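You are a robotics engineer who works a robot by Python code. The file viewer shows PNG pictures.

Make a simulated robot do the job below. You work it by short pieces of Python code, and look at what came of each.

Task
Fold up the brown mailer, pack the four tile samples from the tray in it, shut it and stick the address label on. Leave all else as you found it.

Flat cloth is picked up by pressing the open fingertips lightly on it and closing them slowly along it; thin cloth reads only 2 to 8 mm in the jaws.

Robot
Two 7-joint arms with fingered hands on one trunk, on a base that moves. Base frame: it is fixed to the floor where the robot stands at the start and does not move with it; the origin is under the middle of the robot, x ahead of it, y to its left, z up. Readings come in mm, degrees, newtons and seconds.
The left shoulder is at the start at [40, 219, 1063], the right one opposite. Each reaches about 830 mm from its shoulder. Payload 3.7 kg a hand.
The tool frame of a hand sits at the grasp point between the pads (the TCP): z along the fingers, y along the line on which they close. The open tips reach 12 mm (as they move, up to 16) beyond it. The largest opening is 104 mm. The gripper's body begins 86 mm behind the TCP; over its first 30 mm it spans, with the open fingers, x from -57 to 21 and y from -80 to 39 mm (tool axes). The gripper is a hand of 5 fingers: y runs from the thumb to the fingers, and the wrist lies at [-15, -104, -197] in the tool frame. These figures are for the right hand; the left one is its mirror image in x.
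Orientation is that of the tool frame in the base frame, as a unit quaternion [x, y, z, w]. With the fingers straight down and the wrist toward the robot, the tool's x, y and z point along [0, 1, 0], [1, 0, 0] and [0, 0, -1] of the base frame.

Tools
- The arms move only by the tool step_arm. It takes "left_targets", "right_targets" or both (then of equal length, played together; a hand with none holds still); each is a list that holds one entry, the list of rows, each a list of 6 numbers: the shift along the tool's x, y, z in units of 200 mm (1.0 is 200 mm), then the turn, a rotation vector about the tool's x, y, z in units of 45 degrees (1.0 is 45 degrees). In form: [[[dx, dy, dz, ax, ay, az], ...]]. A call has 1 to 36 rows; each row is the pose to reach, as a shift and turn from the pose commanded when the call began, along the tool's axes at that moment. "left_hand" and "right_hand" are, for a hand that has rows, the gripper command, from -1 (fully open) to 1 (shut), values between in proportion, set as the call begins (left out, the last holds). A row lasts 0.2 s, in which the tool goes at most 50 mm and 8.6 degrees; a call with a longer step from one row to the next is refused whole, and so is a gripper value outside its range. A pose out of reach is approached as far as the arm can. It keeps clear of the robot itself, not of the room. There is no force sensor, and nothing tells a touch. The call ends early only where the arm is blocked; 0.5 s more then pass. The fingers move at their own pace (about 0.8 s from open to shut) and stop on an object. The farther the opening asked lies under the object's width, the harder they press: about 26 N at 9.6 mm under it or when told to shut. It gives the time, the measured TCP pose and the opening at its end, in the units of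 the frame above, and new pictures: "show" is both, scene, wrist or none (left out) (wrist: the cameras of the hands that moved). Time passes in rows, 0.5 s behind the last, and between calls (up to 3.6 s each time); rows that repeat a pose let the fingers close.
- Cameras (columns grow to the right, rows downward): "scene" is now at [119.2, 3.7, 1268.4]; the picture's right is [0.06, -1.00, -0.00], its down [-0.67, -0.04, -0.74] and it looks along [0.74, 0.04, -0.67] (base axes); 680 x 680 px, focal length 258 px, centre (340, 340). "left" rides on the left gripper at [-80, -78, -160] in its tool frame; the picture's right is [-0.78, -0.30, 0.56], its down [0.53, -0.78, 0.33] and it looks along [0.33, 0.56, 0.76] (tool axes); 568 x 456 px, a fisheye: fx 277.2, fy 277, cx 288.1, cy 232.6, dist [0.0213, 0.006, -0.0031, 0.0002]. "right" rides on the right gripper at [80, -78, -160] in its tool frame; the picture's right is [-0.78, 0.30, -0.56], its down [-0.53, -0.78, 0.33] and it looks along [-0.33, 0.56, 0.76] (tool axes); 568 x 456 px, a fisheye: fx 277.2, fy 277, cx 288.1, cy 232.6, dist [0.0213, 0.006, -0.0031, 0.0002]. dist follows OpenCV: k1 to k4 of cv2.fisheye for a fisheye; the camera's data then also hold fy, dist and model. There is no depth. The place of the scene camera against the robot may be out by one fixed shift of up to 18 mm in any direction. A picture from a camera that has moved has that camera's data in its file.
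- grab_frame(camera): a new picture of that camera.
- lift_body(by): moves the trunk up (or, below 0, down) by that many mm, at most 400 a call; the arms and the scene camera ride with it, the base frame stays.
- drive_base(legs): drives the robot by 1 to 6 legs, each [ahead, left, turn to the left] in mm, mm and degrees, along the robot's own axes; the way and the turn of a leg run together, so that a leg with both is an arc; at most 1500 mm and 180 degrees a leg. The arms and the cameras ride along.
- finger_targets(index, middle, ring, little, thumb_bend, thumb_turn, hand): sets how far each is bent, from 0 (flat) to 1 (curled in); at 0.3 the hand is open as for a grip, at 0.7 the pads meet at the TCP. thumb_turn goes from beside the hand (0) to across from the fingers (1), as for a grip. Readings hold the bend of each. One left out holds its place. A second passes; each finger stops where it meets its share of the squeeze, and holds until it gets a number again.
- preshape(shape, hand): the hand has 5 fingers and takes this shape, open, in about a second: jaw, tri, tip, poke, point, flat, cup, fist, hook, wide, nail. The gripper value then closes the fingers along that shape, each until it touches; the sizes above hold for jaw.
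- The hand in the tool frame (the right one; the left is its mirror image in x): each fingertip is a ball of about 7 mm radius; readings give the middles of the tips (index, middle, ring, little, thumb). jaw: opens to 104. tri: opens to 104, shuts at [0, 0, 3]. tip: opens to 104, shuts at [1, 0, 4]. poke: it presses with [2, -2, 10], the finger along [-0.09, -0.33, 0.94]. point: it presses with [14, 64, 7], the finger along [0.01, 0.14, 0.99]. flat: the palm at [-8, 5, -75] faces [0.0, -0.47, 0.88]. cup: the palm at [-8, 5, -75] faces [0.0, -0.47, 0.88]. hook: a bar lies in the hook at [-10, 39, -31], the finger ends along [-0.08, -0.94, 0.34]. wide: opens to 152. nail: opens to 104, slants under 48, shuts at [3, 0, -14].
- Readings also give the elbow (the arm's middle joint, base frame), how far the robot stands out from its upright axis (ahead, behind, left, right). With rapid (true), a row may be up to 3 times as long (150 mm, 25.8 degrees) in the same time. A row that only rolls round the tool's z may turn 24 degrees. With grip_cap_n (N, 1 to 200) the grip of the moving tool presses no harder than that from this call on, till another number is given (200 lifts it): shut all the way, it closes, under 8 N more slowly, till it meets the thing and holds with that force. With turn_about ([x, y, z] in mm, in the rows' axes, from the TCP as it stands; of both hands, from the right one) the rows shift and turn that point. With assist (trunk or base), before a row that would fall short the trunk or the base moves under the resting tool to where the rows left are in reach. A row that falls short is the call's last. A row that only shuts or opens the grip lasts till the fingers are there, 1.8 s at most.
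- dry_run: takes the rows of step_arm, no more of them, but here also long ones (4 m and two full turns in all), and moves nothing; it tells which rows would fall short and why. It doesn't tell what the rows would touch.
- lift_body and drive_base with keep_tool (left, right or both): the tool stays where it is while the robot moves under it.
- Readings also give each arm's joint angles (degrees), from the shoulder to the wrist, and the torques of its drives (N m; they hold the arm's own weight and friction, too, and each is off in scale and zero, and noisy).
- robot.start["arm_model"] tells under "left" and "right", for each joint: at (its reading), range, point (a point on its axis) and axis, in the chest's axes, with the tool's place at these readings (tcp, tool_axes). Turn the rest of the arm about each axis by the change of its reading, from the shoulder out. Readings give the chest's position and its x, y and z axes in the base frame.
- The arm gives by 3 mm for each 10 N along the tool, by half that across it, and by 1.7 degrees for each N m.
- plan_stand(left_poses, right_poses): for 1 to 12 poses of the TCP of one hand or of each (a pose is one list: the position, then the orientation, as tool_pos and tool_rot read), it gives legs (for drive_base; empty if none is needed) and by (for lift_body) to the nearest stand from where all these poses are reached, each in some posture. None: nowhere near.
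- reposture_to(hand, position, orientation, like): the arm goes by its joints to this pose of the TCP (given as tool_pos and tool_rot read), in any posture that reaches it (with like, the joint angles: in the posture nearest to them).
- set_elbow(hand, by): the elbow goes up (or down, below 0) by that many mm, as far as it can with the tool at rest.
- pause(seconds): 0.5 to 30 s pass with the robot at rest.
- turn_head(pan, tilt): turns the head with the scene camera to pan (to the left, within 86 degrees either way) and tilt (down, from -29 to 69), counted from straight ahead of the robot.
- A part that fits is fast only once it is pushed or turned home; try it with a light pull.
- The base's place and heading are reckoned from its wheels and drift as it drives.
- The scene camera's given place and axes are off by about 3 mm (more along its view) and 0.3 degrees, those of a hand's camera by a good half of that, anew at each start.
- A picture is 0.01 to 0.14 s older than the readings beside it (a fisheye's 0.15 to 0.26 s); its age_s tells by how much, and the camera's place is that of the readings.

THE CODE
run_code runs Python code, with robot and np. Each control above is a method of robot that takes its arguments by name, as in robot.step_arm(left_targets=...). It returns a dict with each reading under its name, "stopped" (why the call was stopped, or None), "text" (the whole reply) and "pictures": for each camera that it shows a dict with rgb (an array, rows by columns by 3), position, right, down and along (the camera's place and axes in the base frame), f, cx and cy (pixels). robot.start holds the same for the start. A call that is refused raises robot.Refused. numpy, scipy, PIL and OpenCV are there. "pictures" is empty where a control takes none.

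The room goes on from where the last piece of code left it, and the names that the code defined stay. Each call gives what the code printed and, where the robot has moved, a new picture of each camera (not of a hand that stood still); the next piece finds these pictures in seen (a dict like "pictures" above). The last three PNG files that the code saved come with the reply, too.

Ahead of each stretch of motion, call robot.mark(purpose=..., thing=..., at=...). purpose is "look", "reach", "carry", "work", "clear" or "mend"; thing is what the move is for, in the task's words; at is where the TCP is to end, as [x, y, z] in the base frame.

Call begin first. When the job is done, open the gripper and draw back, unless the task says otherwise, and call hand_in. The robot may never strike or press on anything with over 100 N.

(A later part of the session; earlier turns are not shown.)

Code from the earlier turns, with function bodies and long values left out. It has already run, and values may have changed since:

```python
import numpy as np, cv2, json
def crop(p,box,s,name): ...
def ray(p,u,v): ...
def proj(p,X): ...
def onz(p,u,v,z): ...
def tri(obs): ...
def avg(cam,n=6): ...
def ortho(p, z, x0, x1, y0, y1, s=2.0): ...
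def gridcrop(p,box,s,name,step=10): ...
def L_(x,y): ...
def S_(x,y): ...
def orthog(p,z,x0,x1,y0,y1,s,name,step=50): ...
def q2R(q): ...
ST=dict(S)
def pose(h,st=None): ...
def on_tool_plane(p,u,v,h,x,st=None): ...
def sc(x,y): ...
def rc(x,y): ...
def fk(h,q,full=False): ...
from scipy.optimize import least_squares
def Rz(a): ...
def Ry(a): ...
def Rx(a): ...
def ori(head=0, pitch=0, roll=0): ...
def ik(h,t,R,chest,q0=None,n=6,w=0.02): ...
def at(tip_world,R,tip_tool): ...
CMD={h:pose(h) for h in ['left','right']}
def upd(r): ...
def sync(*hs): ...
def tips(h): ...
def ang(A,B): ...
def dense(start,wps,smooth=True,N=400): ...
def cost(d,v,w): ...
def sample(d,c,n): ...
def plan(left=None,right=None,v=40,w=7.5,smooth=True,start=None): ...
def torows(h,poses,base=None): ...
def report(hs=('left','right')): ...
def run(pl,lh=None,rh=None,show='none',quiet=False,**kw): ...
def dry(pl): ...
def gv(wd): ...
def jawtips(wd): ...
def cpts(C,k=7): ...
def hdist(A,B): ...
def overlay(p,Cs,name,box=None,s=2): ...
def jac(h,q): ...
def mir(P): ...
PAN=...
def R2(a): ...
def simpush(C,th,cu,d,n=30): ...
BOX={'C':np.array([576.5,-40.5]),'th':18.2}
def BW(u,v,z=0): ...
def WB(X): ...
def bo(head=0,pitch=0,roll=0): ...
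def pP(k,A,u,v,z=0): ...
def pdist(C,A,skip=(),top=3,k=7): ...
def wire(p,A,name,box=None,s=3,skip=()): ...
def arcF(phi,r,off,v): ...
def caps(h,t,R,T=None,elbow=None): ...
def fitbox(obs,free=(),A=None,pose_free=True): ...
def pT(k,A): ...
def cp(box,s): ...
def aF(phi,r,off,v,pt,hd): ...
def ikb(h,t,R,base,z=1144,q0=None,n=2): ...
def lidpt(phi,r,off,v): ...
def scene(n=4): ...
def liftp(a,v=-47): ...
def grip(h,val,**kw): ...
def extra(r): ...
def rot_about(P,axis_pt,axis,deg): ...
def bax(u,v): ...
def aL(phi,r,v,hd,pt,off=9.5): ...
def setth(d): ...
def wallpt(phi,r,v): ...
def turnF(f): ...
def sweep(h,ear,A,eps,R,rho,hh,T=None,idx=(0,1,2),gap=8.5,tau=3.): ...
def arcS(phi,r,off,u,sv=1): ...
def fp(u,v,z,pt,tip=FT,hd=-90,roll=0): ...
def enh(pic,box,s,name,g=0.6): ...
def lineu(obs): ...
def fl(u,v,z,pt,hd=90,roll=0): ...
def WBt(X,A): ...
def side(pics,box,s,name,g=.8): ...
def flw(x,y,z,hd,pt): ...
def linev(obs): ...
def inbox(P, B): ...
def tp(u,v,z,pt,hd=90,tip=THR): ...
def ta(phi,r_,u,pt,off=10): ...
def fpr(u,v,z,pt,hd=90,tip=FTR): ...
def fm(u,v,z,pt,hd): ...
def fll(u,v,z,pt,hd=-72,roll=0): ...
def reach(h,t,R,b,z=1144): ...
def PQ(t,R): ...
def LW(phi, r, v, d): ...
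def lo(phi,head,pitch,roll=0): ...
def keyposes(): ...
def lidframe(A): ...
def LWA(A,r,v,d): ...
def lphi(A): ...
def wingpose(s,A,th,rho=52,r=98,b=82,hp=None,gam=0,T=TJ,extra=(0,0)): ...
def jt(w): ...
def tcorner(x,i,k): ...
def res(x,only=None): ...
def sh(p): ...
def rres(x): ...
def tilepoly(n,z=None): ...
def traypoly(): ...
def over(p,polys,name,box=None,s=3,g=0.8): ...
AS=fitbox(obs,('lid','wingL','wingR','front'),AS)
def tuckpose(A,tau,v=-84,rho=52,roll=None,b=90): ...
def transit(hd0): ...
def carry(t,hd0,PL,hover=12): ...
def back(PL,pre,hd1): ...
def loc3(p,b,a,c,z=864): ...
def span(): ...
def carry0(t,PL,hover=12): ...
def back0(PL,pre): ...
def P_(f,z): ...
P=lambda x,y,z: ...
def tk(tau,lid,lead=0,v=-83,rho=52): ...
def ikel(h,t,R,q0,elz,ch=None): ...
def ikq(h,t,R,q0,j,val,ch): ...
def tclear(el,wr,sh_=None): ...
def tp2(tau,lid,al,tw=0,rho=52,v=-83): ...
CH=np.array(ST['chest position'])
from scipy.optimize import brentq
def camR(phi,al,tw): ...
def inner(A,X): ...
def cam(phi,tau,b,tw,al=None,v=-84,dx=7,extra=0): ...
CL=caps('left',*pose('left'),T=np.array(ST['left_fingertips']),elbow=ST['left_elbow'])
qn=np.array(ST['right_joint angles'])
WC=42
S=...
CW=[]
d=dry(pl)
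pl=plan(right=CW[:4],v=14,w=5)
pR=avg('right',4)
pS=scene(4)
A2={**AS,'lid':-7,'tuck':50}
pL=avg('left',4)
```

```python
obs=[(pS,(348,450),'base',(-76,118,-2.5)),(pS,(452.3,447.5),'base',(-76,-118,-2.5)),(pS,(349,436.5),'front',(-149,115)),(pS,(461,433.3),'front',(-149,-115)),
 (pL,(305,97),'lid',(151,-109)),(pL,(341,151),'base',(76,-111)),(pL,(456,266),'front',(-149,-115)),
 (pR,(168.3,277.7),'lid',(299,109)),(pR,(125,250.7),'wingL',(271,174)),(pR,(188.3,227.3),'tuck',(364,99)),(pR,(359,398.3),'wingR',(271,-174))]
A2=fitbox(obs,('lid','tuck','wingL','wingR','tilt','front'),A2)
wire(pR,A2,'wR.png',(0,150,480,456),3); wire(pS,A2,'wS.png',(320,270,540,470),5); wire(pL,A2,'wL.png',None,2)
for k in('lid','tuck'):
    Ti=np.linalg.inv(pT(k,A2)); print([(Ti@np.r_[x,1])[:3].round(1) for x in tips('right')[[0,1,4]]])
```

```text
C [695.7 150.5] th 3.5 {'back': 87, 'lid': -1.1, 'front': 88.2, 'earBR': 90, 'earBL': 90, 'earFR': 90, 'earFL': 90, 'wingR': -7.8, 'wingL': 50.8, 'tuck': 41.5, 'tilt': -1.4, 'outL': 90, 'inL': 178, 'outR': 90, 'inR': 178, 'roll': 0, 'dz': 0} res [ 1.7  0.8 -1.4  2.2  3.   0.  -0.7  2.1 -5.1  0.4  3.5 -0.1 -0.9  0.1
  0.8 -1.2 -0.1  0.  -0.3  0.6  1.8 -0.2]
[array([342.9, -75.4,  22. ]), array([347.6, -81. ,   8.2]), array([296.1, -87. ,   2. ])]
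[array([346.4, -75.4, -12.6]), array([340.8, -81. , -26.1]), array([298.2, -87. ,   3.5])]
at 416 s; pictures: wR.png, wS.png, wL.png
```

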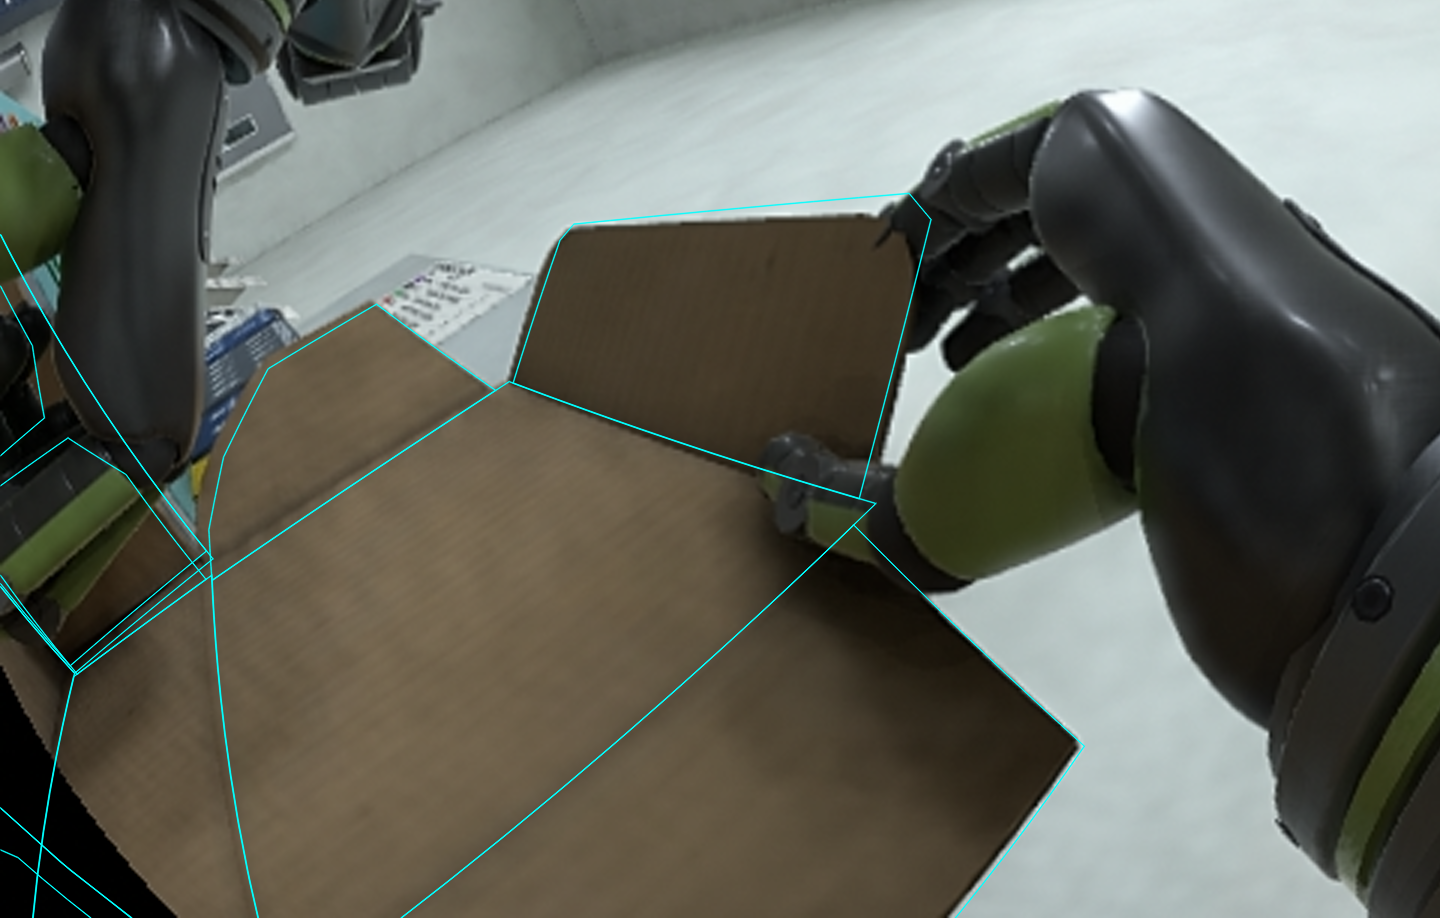

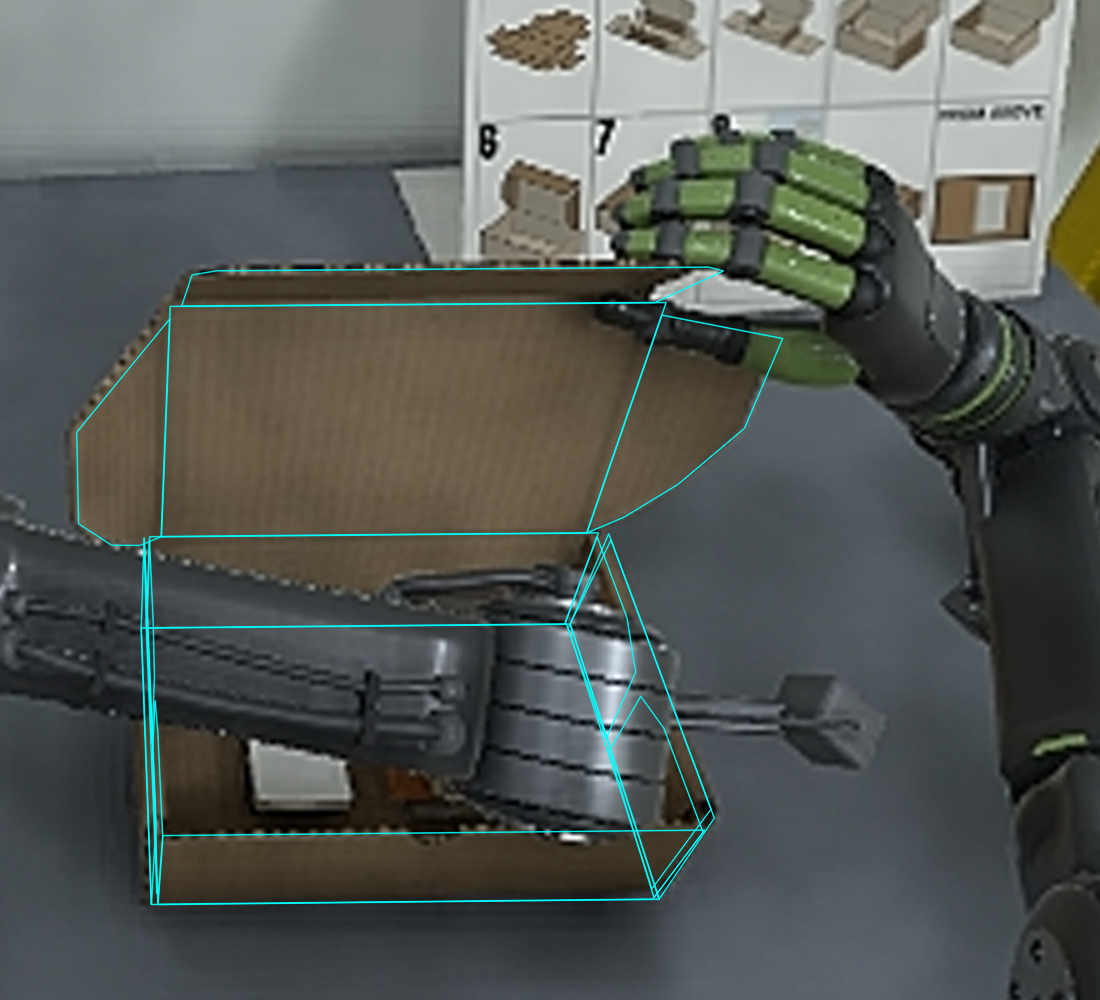

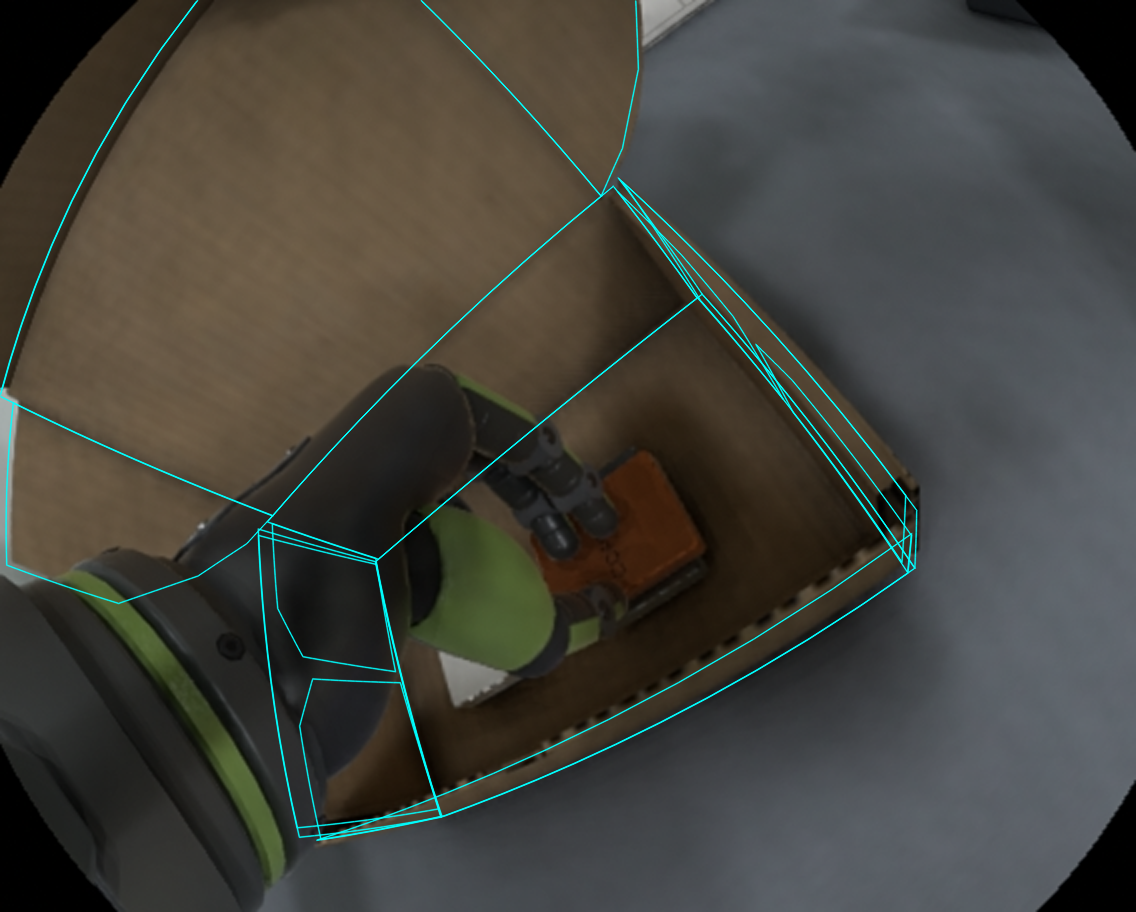

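```python
def fit2(obs,free,A,cons=(),prior={},wts=None):
    A=dict(A); x0=[*BOX['C'],BOX['th']]+[A.get(k,0) for k in free]
    def setx(x):
        BOX['C']=np.array(x[:2]); BOX['th']=float(x[2])
        for k,a in zip(free,x[3:]): A[k]=float(a)
    def res(x):
        setx(x); o=[proj(p,pP(k,A,*uv))-np.array(px) for p,px,k,uv in obs]
        o+=[[((np.linalg.inv(pT(k,A))@np.r_[X,1])[2]-z)*w] for k,X,z,w in cons]
        o+=[[(A[k]-m)/s] for k,(m,s) in prior.items()]
        return np.concatenate(o)
    o=least_squares(res,x0); setx(o.x); print('C',BOX['C'].round(1),'th %.1f'%BOX['th'],{k:round(A[k],1) for k in free},'res',o.fun.round(1)); return A
TP=tips('right')
A2=fit2(obs,('lid','tuck','wingL','wingR','tilt','roll','dz','front','back'),A2,cons=[('lid',TP[4],7,1),('tuck',TP[0],-8.5,1)],prior={'tilt':(0,2),'roll':(0,1),'dz':(0,2),'back':(88,2)})
for k in('lid','tuck'):
    Ti=np.linalg.inv(pT(k,A2)); print([(Ti@np.r_[x,1])[:3].round(1) for x in TP[[0,1,4]]])
print([WB(pP('base',A2,u,v,0)).round(1) for u in(-76,76) for v in (-118,118)])
```

```text
C [697.3 150.8] th 3.8 {'lid': -7.0, 'tuck': 42.9, 'wingL': 51.3, 'wingR': -5.0, 'tilt': -0.3, 'roll': -0.0, 'dz': -0.3, 'front': 85.0, 'back': 91.7} res [ 1.8 -0.1 -1.2  0.8  3.2  0.2 -0.1  1.8 -4.2  2.4  2.1 -0.9  0.3 -0.7
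  1.   0.4  0.9 -0.2  0.5  2.6  0.1 -0.  -2.  -1.5 -0.2 -0.  -0.1  1.9]
[array([342.4, -75.9,  26.8]), array([347.6, -81.5,  13.2]), array([296.4, -87.6,   5. ])]
[array([349. , -75.9, -10. ]), array([343.6, -81.5, -23.5]), array([300.6, -87.6,   5.5])]
[array([ -76. , -118. ,   -1.1]), array([-76. , 118. ,  -1.1]), array([  76. , -118. ,   -0.3]), array([ 76. , 118. ,  -0.3])]
at 416 s; pictures: none, as the robot has not moved
```

```python
AB={**A2,'tilt':0,'roll':0,'dz':0,'wingR':0}
def cam2(phi,tau,b,tw,T,al=None,v=-78,extra=0):
    A={**AB,'lid':180-AB['back']-phi,'tuck':tau}; X=pP('tuck',A,299+b,v,-9.5+extra)
    def f(al):
        R=camR(phi,al,tw); t=X-R@T[0]; return inner(A,t+R@T[4])[0]-6
    if al is None: al=brentq(f,phi-tau-100,phi-tau-10) if tau<70 else brentq(f,phi-90-89,phi-90)
    R=camR(phi,al,tw); t=X-R@T[0]
    return (t,R),A,al,inner(A,t+R@T[4])
T2=jt(50); T2[0]=[4.8,33.8,4.4]; T2[4]=[5.9,-26.3,2]
qn=np.array(ST['right_joint angles'])
CW2=[]
for phi,tau,b,tw,al,v in ((95,55,53,18,None,-77),(93,68,52,23,None,-76),(90,82,51,27,-52,-76),(86,97,51,28,-50,-76),(83,113,51,28,-46,-76)):
    (t,R),A,al,(dd,L,K)=cam2(phi,tau,b,tw,T2,al,v=v,extra=1); CW2.append((t,R))
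    q,e,el,wr=ikq('right',t,R,qn,4,135,CH); C=caps('right',t,R,T2)
    print(phi,tau,'al %.0f'%al,t.round(),'thumb',(L-[151,0,0]).round(),q.round(),'e%.0f'%e,tclear(el,wr),hdist(C,CL)[0],pdist(C,A,top=4),pdist(CL,A,skip=('base',),top=2))
print(CMD['right'][0].round())
pl=plan(right=CW2,v=10,w=4); d=dry(pl); print(d['text'][:100],len(pl['right']))
```

```text
95 55 al -32 [ 774.   67. 1091.] thumb [136. -90.   6.] [  50.   20.   -3.   35.  135. -111. -119.] e0 164.0 119.3 [(-3.5, 'tuck', 'f0'), (-2.0, 'lid', 'th'), (0.3, 'wingR', 'th'), (105.8, 'outR', 'cam')] [(15.5, 'front', 'thenar'), (49.1, 'inR', 'f3')]
93 68 al -44 [ 764.   64. 1086.] thumb [134. -95.   6.] [  46.   23.   -4.   43.  135. -110. -130.] e0 175.0 100.5 [(-2.4, 'tuck', 'f0'), (-2.0, 'lid', 'th'), (0.4, 'wingR', 'th'), (107.3, 'outR', 'cam')] [(15.5, 'front', 'thenar'), (49.1, 'inR', 'f3')]
90 82 al -52 [ 752.   61. 1076.] thumb [126. -99.   9.] [  41.   25.   -4.   51.  135. -107. -137.] e0 172.0 79.9 [(-1.5, 'tuck', 'f0'), (0.8, 'lid', 'th'), (2.8, 'wingR', 'th'), (106.4, 'outR', 'cam')] [(15.5, 'front', 'thenar'), (49.1, 'inR', 'f3')]
86 97 al -50 [ 739.   60. 1057.] thumb [108. -98.  15.] [  36.   23.    0.   54.  135. -107. -137.] e0 143.0 63.5 [(-1.5, 'tuck', 'f0'), (7.3, 'lid', 'th'), (9.6, 'wingR', 'th'), (86.4, 'outR', 'thenar')] [(15.5, 'front', 'thenar'), (48.4, 'tuck', 'wrist')]
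83 113 al -46 [ 733.   61. 1037.] thumb [ 88. -95.  19.] [  34.   21.    2.   51.  135. -108. -136.] e0 112.0 57.7 [(-1.5, 'tuck', 'f0'), (10.8, 'lid', 'th'), (13.7, 'wingR', 'th'), (64.1, 'outR', 'thenar')] [(15.5, 'front', 'thenar'), (39.0, 'tuck', 'back')]
[ 776.   70. 1099.]
14 rows; every row is in reach
right fingertips at the last pose, as now bent (base frame): [[716.0, 73.0, 1052.0], [727.0, 67.0, 1062.0], [735.0, 58.0, 1074.0], [738.0, 43.0, 1085.0], [748.0, 58.0, 1015.0]]
every row is in reach
right fingertips at the last pose, as now bent (base frame): [[716.0, 73.0, 10 14
at 416 s; pictures: scene
```

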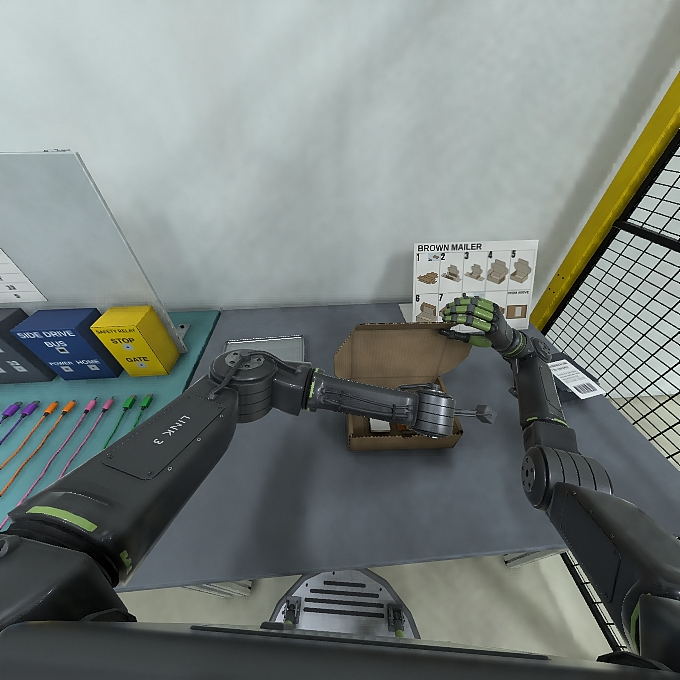

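```python
CW2=[cam2(phi,tau,b,tw,T2,al,v=v,extra=1)[0] for phi,tau,b,tw,al,v in ((95,55,53,22,None,-76),(93,68,52,28,None,-74),(90,82,51,32,-53,-73),(86,97,51,32,-51,-73),(83,113,51,32,-47,-73))]
pl=plan(right=CW2,v=10,w=4.5); d=dry(pl); assert 'every row' in d['text']
robot.mark(purpose='work',thing='tuck flap of the mailer',at=CW2[-1][0].round().tolist())
r=run(pl,rh=gv(50)); report(['left'])
pR=avg('right',4); pS=scene(4); pL=avg('left',4)
A3={**AB,'lid':180-AB['back']-83,'tuck':110}
wire(pR,A3,'wR.png',(0,100,480,456),3); wire(pL,A3,'wL.png',None,2)
```

```text
14 rows; every row is in reach
right fingertips at the last pose, as now bent (base frame): [[715.0, 75.0, 1052.0], [726.0, 69.0, 1062.0], [734.0, 59.0, 1075.0], [735.0, 44.0, 1085.0], [747.0, 59.0, 1016.0]]
right tcp [ 736.2   62.1 1036.7] err [ 4.  -0.6 -1. ] 0.4 deg w 49.7 q [31, 16, 12, 56, 127, -108, -134] elb [442. -50. 983.]
   tips tool [[6.7, 31.7, 4.6], [-10.8, 31.3, 3.0], [-26.7, 33.5, 0.0], [-42.0, 34.1, -11.7], [0.7, -32.5, 2.9]] tq [9.69, 4.33, 1.06, 6.1, -0.01, 0.52, 0.12]
left tcp [674.7 123.1 886.7] err [0.8 0.3 8.9] 0.6 deg w 15.0 q [73, -6, -100, 86, 36, -85, 99] elb [ 569.  433. 1131.]
   tips tool [[-9.4, 13.9, 4.2], [9.5, 14.2, 3.0], [25.2, -7.6, -56.2], [36.0, -8.0, -61.9], [0.7, -15.3, 3.7]] tq [10.43, -0.75, 5.47, -0.46, -0.3, -0.59, -0.13]
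at 419 s; pictures: scene, right, wR.png, wL.png
```

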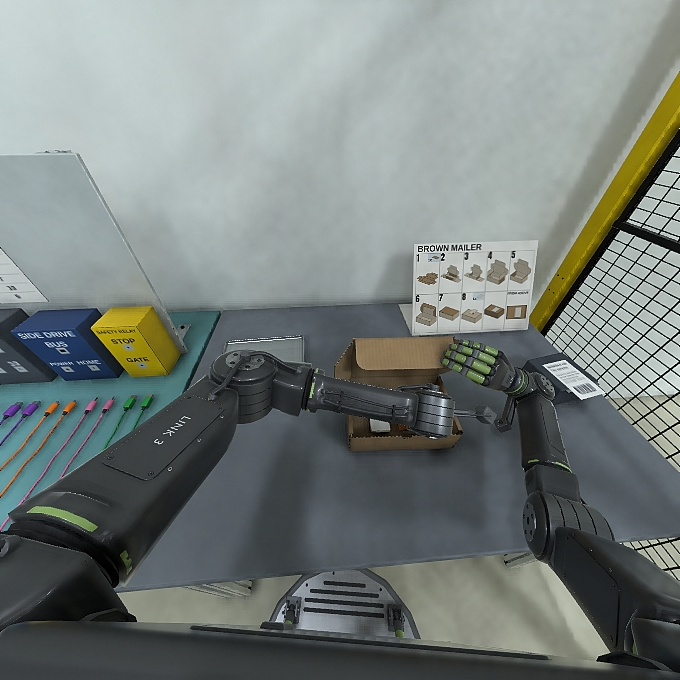

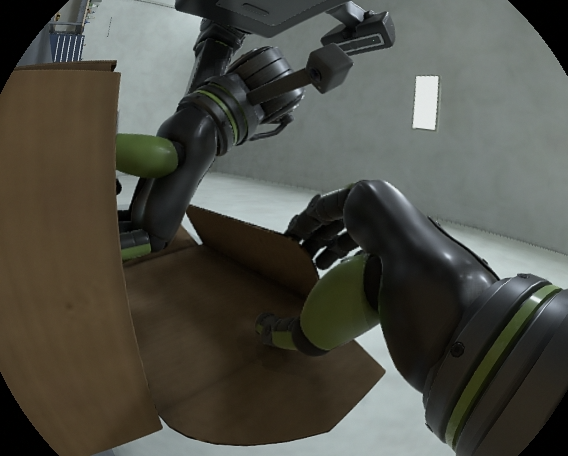

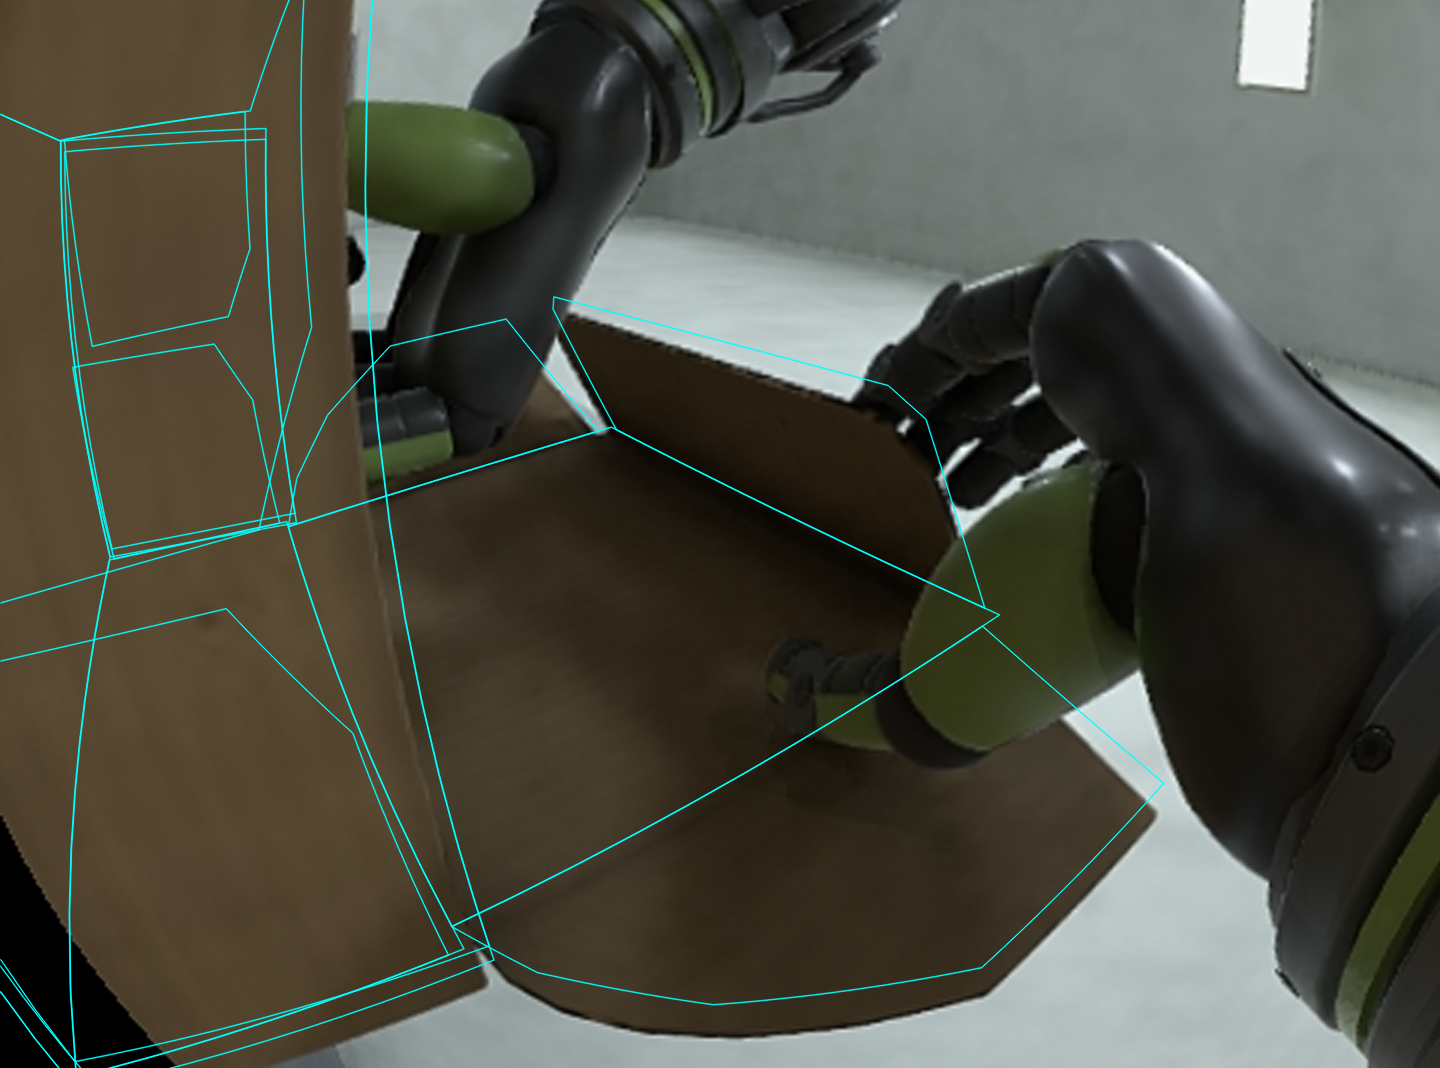

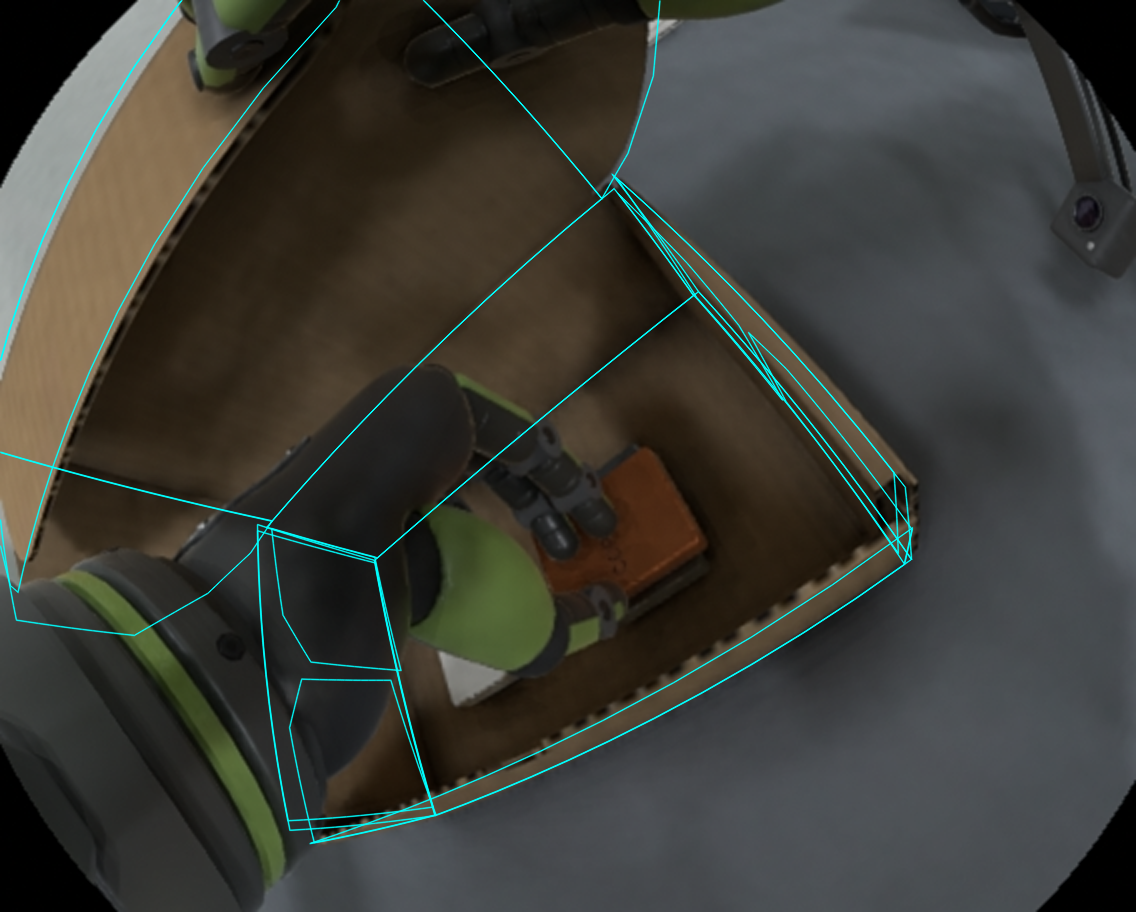

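```python
AS={**AS,'back':89,'lid':6,'tuck':56,'wingR':-2,'wingL':51}
BOX['C']=np.array([696.0,150.5]); BOX['th']=3.6
TJ=jt(56)
def boxd(C,lo_,hi_):
    P,r_,n=cpts(C,7); D=np.linalg.norm(np.maximum(0,np.maximum(np.array(lo_)-P,P-np.array(hi_))),axis=1)-r_; i=D.argmin(); return round(float(D[i])),n[i]
DISP=([735,-385,850],[880,-215,935])
def wg(s,A,th,rho,lid,r=88,extra=(0,0)): return wingpose(s,{**A,'lid':lid},th,rho,r,b=86,hp=85,T=TJ,extra=extra)
t,R=CMD['right']; print(WB(t).round())
W=[(BW(*(WB(t)+[-3,-32,12])),camR(85,-36,28)),(BW(38,-158,212),camR(85,0,20)),(BW(72,-200,208),camR(85,45,10)),(BW(118,-197,180),camR(85,80,2)),wg(-1,AS,-2,57,6,extra=(2,-6))]
pl=plan(right=W,v=32,w=12); print(len(pl['right']))
pl=plan(right=W,v=32,w=7.8)
qn=np.array(ST['right_joint angles'])
for i,(t,R) in enumerate(pl['right']):
    C=caps('right',t,R,TJ); q,e,el,wr=ikq('right',t,R,qn,4,127 if i<12 else 118,CH); qn=q
    print(i,WB(t).round(),pdist(C,AS,top=2),pdist(C,{**AS,'tuck':85},top=1),hdist(C,CL)[0],boxd(C,*DISP),q.round()[3:],tclear(el,wr))
d=dry(pl); print(d['text'][:100])
```

```text
[ 31. -90. 183.]
14
0 [  29. -101.  187.] [(3.1, 'tuck', 'f2'), (8.7, 'lid', 'th')] [(-8.5, 'tuck', 'f1')] 56.5 (29, 'wrist') [  55.  127. -109. -129.] 113.0
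1 [  28. -119.  194.] [(8.4, 'tuck', 'f2'), (12.8, 'wingR', 'th')] [(-3.7, 'tuck', 'f0')] 65.9 (17, 'wrist') [  53.  127. -111. -122.] 114.0
2 [  28. -130.  199.] [(14.2, 'tuck', 'f1'), (16.2, 'wingR', 'th')] [(5.1, 'tuck', 'f0')] 77.6 (10, 'wrist') [  51.  127. -111. -114.] 111.0
3 [  29. -138.  204.] [(18.4, 'wingR', 'th'), (19.9, 'tuck', 'f0')] [(17.2, 'tuck', 'f0')] 90.5 (6, 'wrist') [  50.  127. -110. -106.] 108.0
4 [  31. -145.  208.] [(19.9, 'wingR', 'th'), (24.6, 'tuck', 'f0')] [(19.9, 'wingR', 'th')] 103.7 (4, 'wrist') [  50.  127. -108.  -98.] 105.0
5 [  34. -151.  211.] [(21.1, 'wingR', 'th'), (31.4, 'tuck', 'f0')] [(21.1, 'wingR', 'th')] 116.1 (4, 'wrist') [  51.  127. -105.  -91.] 104.0
6 [  38. -157.  212.] [(22.4, 'wingR', 'th'), (39.5, 'tuck', 'f0')] [(22.4, 'wingR', 'th')] 120.3 (5, 'wrist') [  52.  127. -102.  -84.] 104.0
7 [  41. -165.  212.] [(23.6, 'wingR', 'th'), (48.8, 'tuck', 'f0')] [(23.6, 'wingR', 'th')] 125.9 (6, 'wrist') [ 52. 127. -99. -77.] 106.0
8 [  45. -173.  212.] [(24.1, 'wingR', 'th'), (57.2, 'lid', 'th')] [(24.1, 'wingR', 'th')] 131.7 (8, 'wrist') [ 52. 127. -96. -70.] 108.0
9 [  50. -182.  211.] [(23.7, 'wingR', 'th'), (63.9, 'lid', 'th')] [(23.7, 'wingR', 'th')] 135.3 (10, 'wrist') [ 51. 127. -94. -63.] 110.0
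10 [  56. -190.  210.] [(23.2, 'wingR', 'th'), (69.9, 'lid', 'th')] [(23.2, 'wingR', 'th')] 139.7 (13, 'wrist') [ 51. 127. -91. -57.] 113.0
11 [  63. -196.  209.] [(22.9, 'wingR', 'th'), (74.4, 'lid', 'th')] [(22.9, 'wingR', 'th')] 144.3 (15, 'wrist') [ 50. 127. -88. -50.] 117.0
12 [  70. -200.  208.] [(21.5, 'wingR', 'th'), (76.5, 'lid', 'th')] [(21.5, 'wingR', 'th')] 148.7 (17, 'wrist') [ 50. 118. -89. -41.] 122.0
13 [  78. -200.  206.] [(17.6, 'wingR', 'th'), (75.8, 'lid', 'th')] [(17.6, 'wingR', 'th')] 153.4 (20, 'wrist') [ 51. 118. -85. -35.] 127.0
14 [  88. -200.  203.] [(13.0, 'wingR', 'th'), (74.7, 'lid', 'th')] [(13.0, 'wingR', 'th')] 159.9 (23, 'wrist') [ 51. 118. -81. -28.] 133.0
15 [  99. -200.  197.] [(9.7, 'wingR', 'th'), (74.1, 'lid', 'th')] [(9.7, 'wingR', 'th')] 165.1 (26, 'wrist') [ 51. 118. -78. -22.] 140.0
16 [ 109. -199.  190.] [(9.5, 'wingR', 'th'), (74.3, 'lid', 'th')] [(9.5, 'wingR', 'th')] 167.1 (28, 'wrist') [ 48. 118. -76. -16.] 146.0
17 [ 117. -197.  181.] [(11.7, 'wingR', 'th'), (75.0, 'lid', 'th')] [(11.7, 'wingR', 'th')] 168.2 (28, 'wrist') [ 41. 118. -79. -13.] 149.0
18 [ 121. -181.  172.] [(4.5, 'wingR', 'th'), (62.4, 'lid', 'th')] [(4.5, 'wingR', 'th')] 156.5 (27, 'wrist') [ 34. 118. -82. -13.] 148.0
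19 [ 123. -168.  167.] [(4.6, 'wingR', 'th'), (51.6, 'lid', 'th')] [(4.6, 'wingR', 'th')] 146.8 (26, 'wrist') [ 31. 118. -83. -13.] 147.0
20 rows; every row is in reach
right fingertips at the last pose, as now bent (base frame): [[863.0, -3.0, 1028.0], [865.0, -4.0, 1011.0], [868.0, -7.0, 995.0], [872.0, -18.0, 980.0], [801.0, -13.0, 1016.0]]
every row is in reach
right fingertips at the last pose, as now bent (base frame): [[863.0, -3.0, 10
at 419 s; pictures: scene
```

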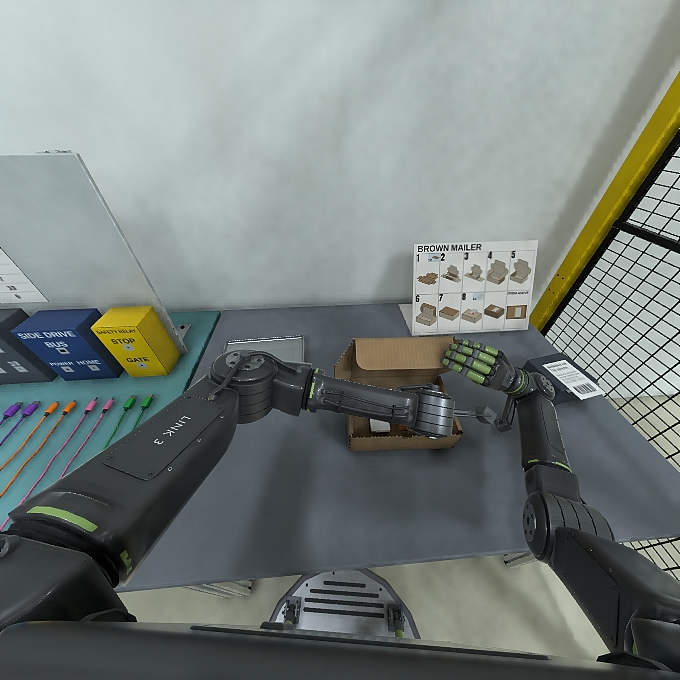

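```python
t,R=CMD['right']
W=[(BW(*(WB(t)+[-4,-30,16])),camR(85,-38,33)),(BW(26,-145,235),camR(85,-8,30)),(BW(55,-165,252),camR(85,32,20)),(BW(108,-172,236),camR(85,72,7)),(BW(126,-171,198),camR(85,84,2)),wg(-1,AS,-2,57,6,extra=(2,-7))]
pl=plan(right=W,v=32,w=8)
qn=np.array(ST['right_joint angles'])
for i,(t,R) in enumerate(pl['right']):
    C=caps('right',t,R,TJ); q,e,el,wr=ikq('right',t,R,qn,4,127 if i<12 else 118,CH); qn=q
    print(i,WB(t).round(),pdist(C,AS,top=2),hdist(C,CL)[0],boxd(C,*DISP),q.round()[3:],tclear(el,wr))
d=dry(pl); print(d['text'][:100])
```

```text
0 [  29. -102.  189.] [(1.7, 'tuck', 'f2'), (9.4, 'wingR', 'th')] 55.3 (31, 'wrist') [  58.  127. -107. -129.] 114.0
1 [  27. -121.  201.] [(6.4, 'tuck', 'f1'), (14.4, 'wingR', 'th')] 64.7 (27, 'wrist') [  60.  127. -106. -120.] 119.0
2 [  26. -130.  212.] [(9.1, 'tuck', 'f0'), (17.6, 'wingR', 'th')] 77.2 (31, 'wrist') [  62.  127. -103. -111.] 119.0
3 [  26. -137.  222.] [(12.2, 'tuck', 'f0'), (20.8, 'wingR', 'th')] 88.2 (36, 'wrist') [  65.  127. -100. -102.] 115.0
4 [  26. -141.  230.] [(21.1, 'tuck', 'f0'), (24.1, 'wingR', 'th')] 98.4 (42, 'wrist') [ 67. 127. -97. -93.] 111.0
5 [  26. -146.  236.] [(27.7, 'wingR', 'th'), (30.8, 'tuck', 'f0')] 103.2 (50, 'wrist') [ 70. 127. -92. -85.] 108.0
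6 [  28. -151.  241.] [(29.7, 'wingR', 'th'), (40.6, 'tuck', 'f0')] 105.1 (56, 'wrist') [ 72. 127. -88. -77.] 107.0
7 [  33. -155.  245.] [(30.0, 'wingR', 'th'), (44.4, 'tuck', 'th')] 107.9 (60, 'wrist') [ 74. 127. -84. -70.] 108.0
8 [  39. -159.  248.] [(29.5, 'wingR', 'th'), (44.0, 'tuck', 'th')] 111.0 (62, 'wrist') [ 74. 127. -80. -63.] 110.0
9 [  46. -162.  251.] [(28.4, 'wingR', 'th'), (43.6, 'tuck', 'th')] 116.4 (64, 'wrist') [ 74. 127. -76. -55.] 112.0
10 [  54. -165.  252.] [(27.1, 'wingR', 'th'), (43.3, 'tuck', 'th')] 123.4 (65, 'wrist') [ 74. 127. -73. -48.] 114.0
11 [  62. -166.  252.] [(25.3, 'wingR', 'th'), (42.9, 'lid', 'th')] 130.3 (66, 'wrist') [ 74. 127. -69. -41.] 118.0
12 [  71. -168.  250.] [(22.7, 'wingR', 'th'), (42.1, 'lid', 'th')] 136.4 (67, 'wrist') [ 73. 118. -72. -30.] 118.0
13 [  81. -169.  248.] [(20.1, 'wingR', 'th'), (42.1, 'lid', 'th')] 143.2 (68, 'wrist') [ 72. 118. -69. -23.] 126.0
14 [  91. -171.  244.] [(18.0, 'wingR', 'th'), (43.1, 'lid', 'th')] 150.8 (70, 'wrist') [ 69. 118. -68. -17.] 135.0
15 [ 102. -172.  239.] [(17.0, 'wingR', 'th'), (45.2, 'lid', 'th')] 159.0 (72, 'wrist') [ 66. 118. -67. -10.] 147.0
16 [ 113. -172.  231.] [(15.7, 'wingR', 'th'), (48.4, 'lid', 'th')] 168.0 (71, 'wrist') [ 61. 118. -68.  -5.] 160.0
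17 [ 125. -172.  207.] [(10.2, 'wingR', 'th'), (51.9, 'lid', 'th')] 163.1 (59, 'wrist') [ 53. 118. -70.  -3.] 175.0
18 [ 126. -170.  181.] [(8.0, 'wingR', 'th'), (52.2, 'lid', 'th')] 152.9 (39, 'wrist') [ 41. 118. -77.  -7.] 160.0
19 [ 124. -168.  167.] [(5.6, 'wingR', 'th'), (51.9, 'lid', 'th')] 147.3 (26, 'wrist') [ 31. 118. -83. -13.] 147.0
20 rows; every row is in reach
right fingertips at the last pose, as now bent (base frame): [[864.0, -3.0, 1028.0], [866.0, -4.0, 1011.0], [869.0, -7.0, 995.0], [873.0, -18.0, 981.0], [802.0, -12.0, 1016.0]]
every row is in reach
right fingertips at the last pose, as now bent (base frame): [[864.0, -3.0, 10
at 419 s; pictures: scene
```

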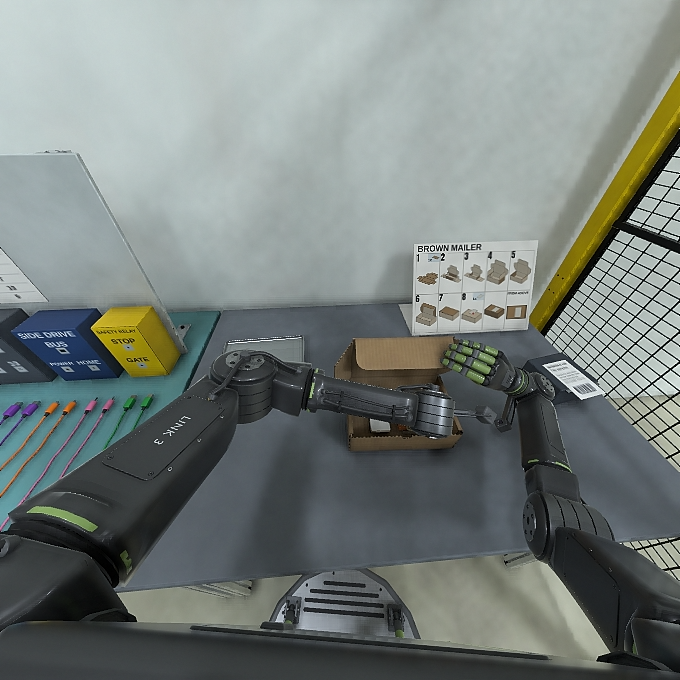

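```python
W2=W[:3]+[(BW(116,-172,232),camR(85,78,5))]
pl=plan(right=W2,v=32,w=8)
robot.mark(purpose='reach',thing='right wing of the lid',at=W2[-1][0].round().tolist())
r=run(pl,rh=gv(56)); report(['left'])
pR=avg('right',4); pS=scene(4); pL=avg('left',4)
wire(pR,AS,'wR.png',(0,150,568,456),2); wire(pL,AS,'wL.png',None,2); wire(pS,AS,'wS.png',(320,290,540,470),5)
```

```text
right tcp [ 824.3  -15.6 1083.4] err [ 1.7 -1.7 -2.9] 0.2 deg w 55.5 q [36, 38, -11, 61, 132, -62, -7] elb [ 432. -149. 1036.]
   tips tool [[5.2, 34.7, 4.2], [-11.5, 35.4, 4.3], [-26.3, 36.4, 0.4], [-43.5, 38.1, -11.6], [0.2, -36.2, 3.0]] tq [11.61, 7.9, 4.36, 7.29, 0.64, 0.38, -0.15]
left tcp [674.8 123.1 886.3] err [0.9 0.3 8.5] 0.6 deg w 15.8 q [73, -6, -100, 86, 36, -85, 99] elb [ 569.  433. 1131.]
   tips tool [[-9.4, 13.9, 4.2], [9.5, 14.2, 3.0], [25.2, -7.6, -56.2], [36.0, -8.0, -61.9], [0.7, -15.3, 3.7]] tq [10.46, -0.43, 5.58, -0.06, -0.31, -0.57, -0.14]
at 423 s; pictures: scene, right, wR.png, wL.png, wS.png
```

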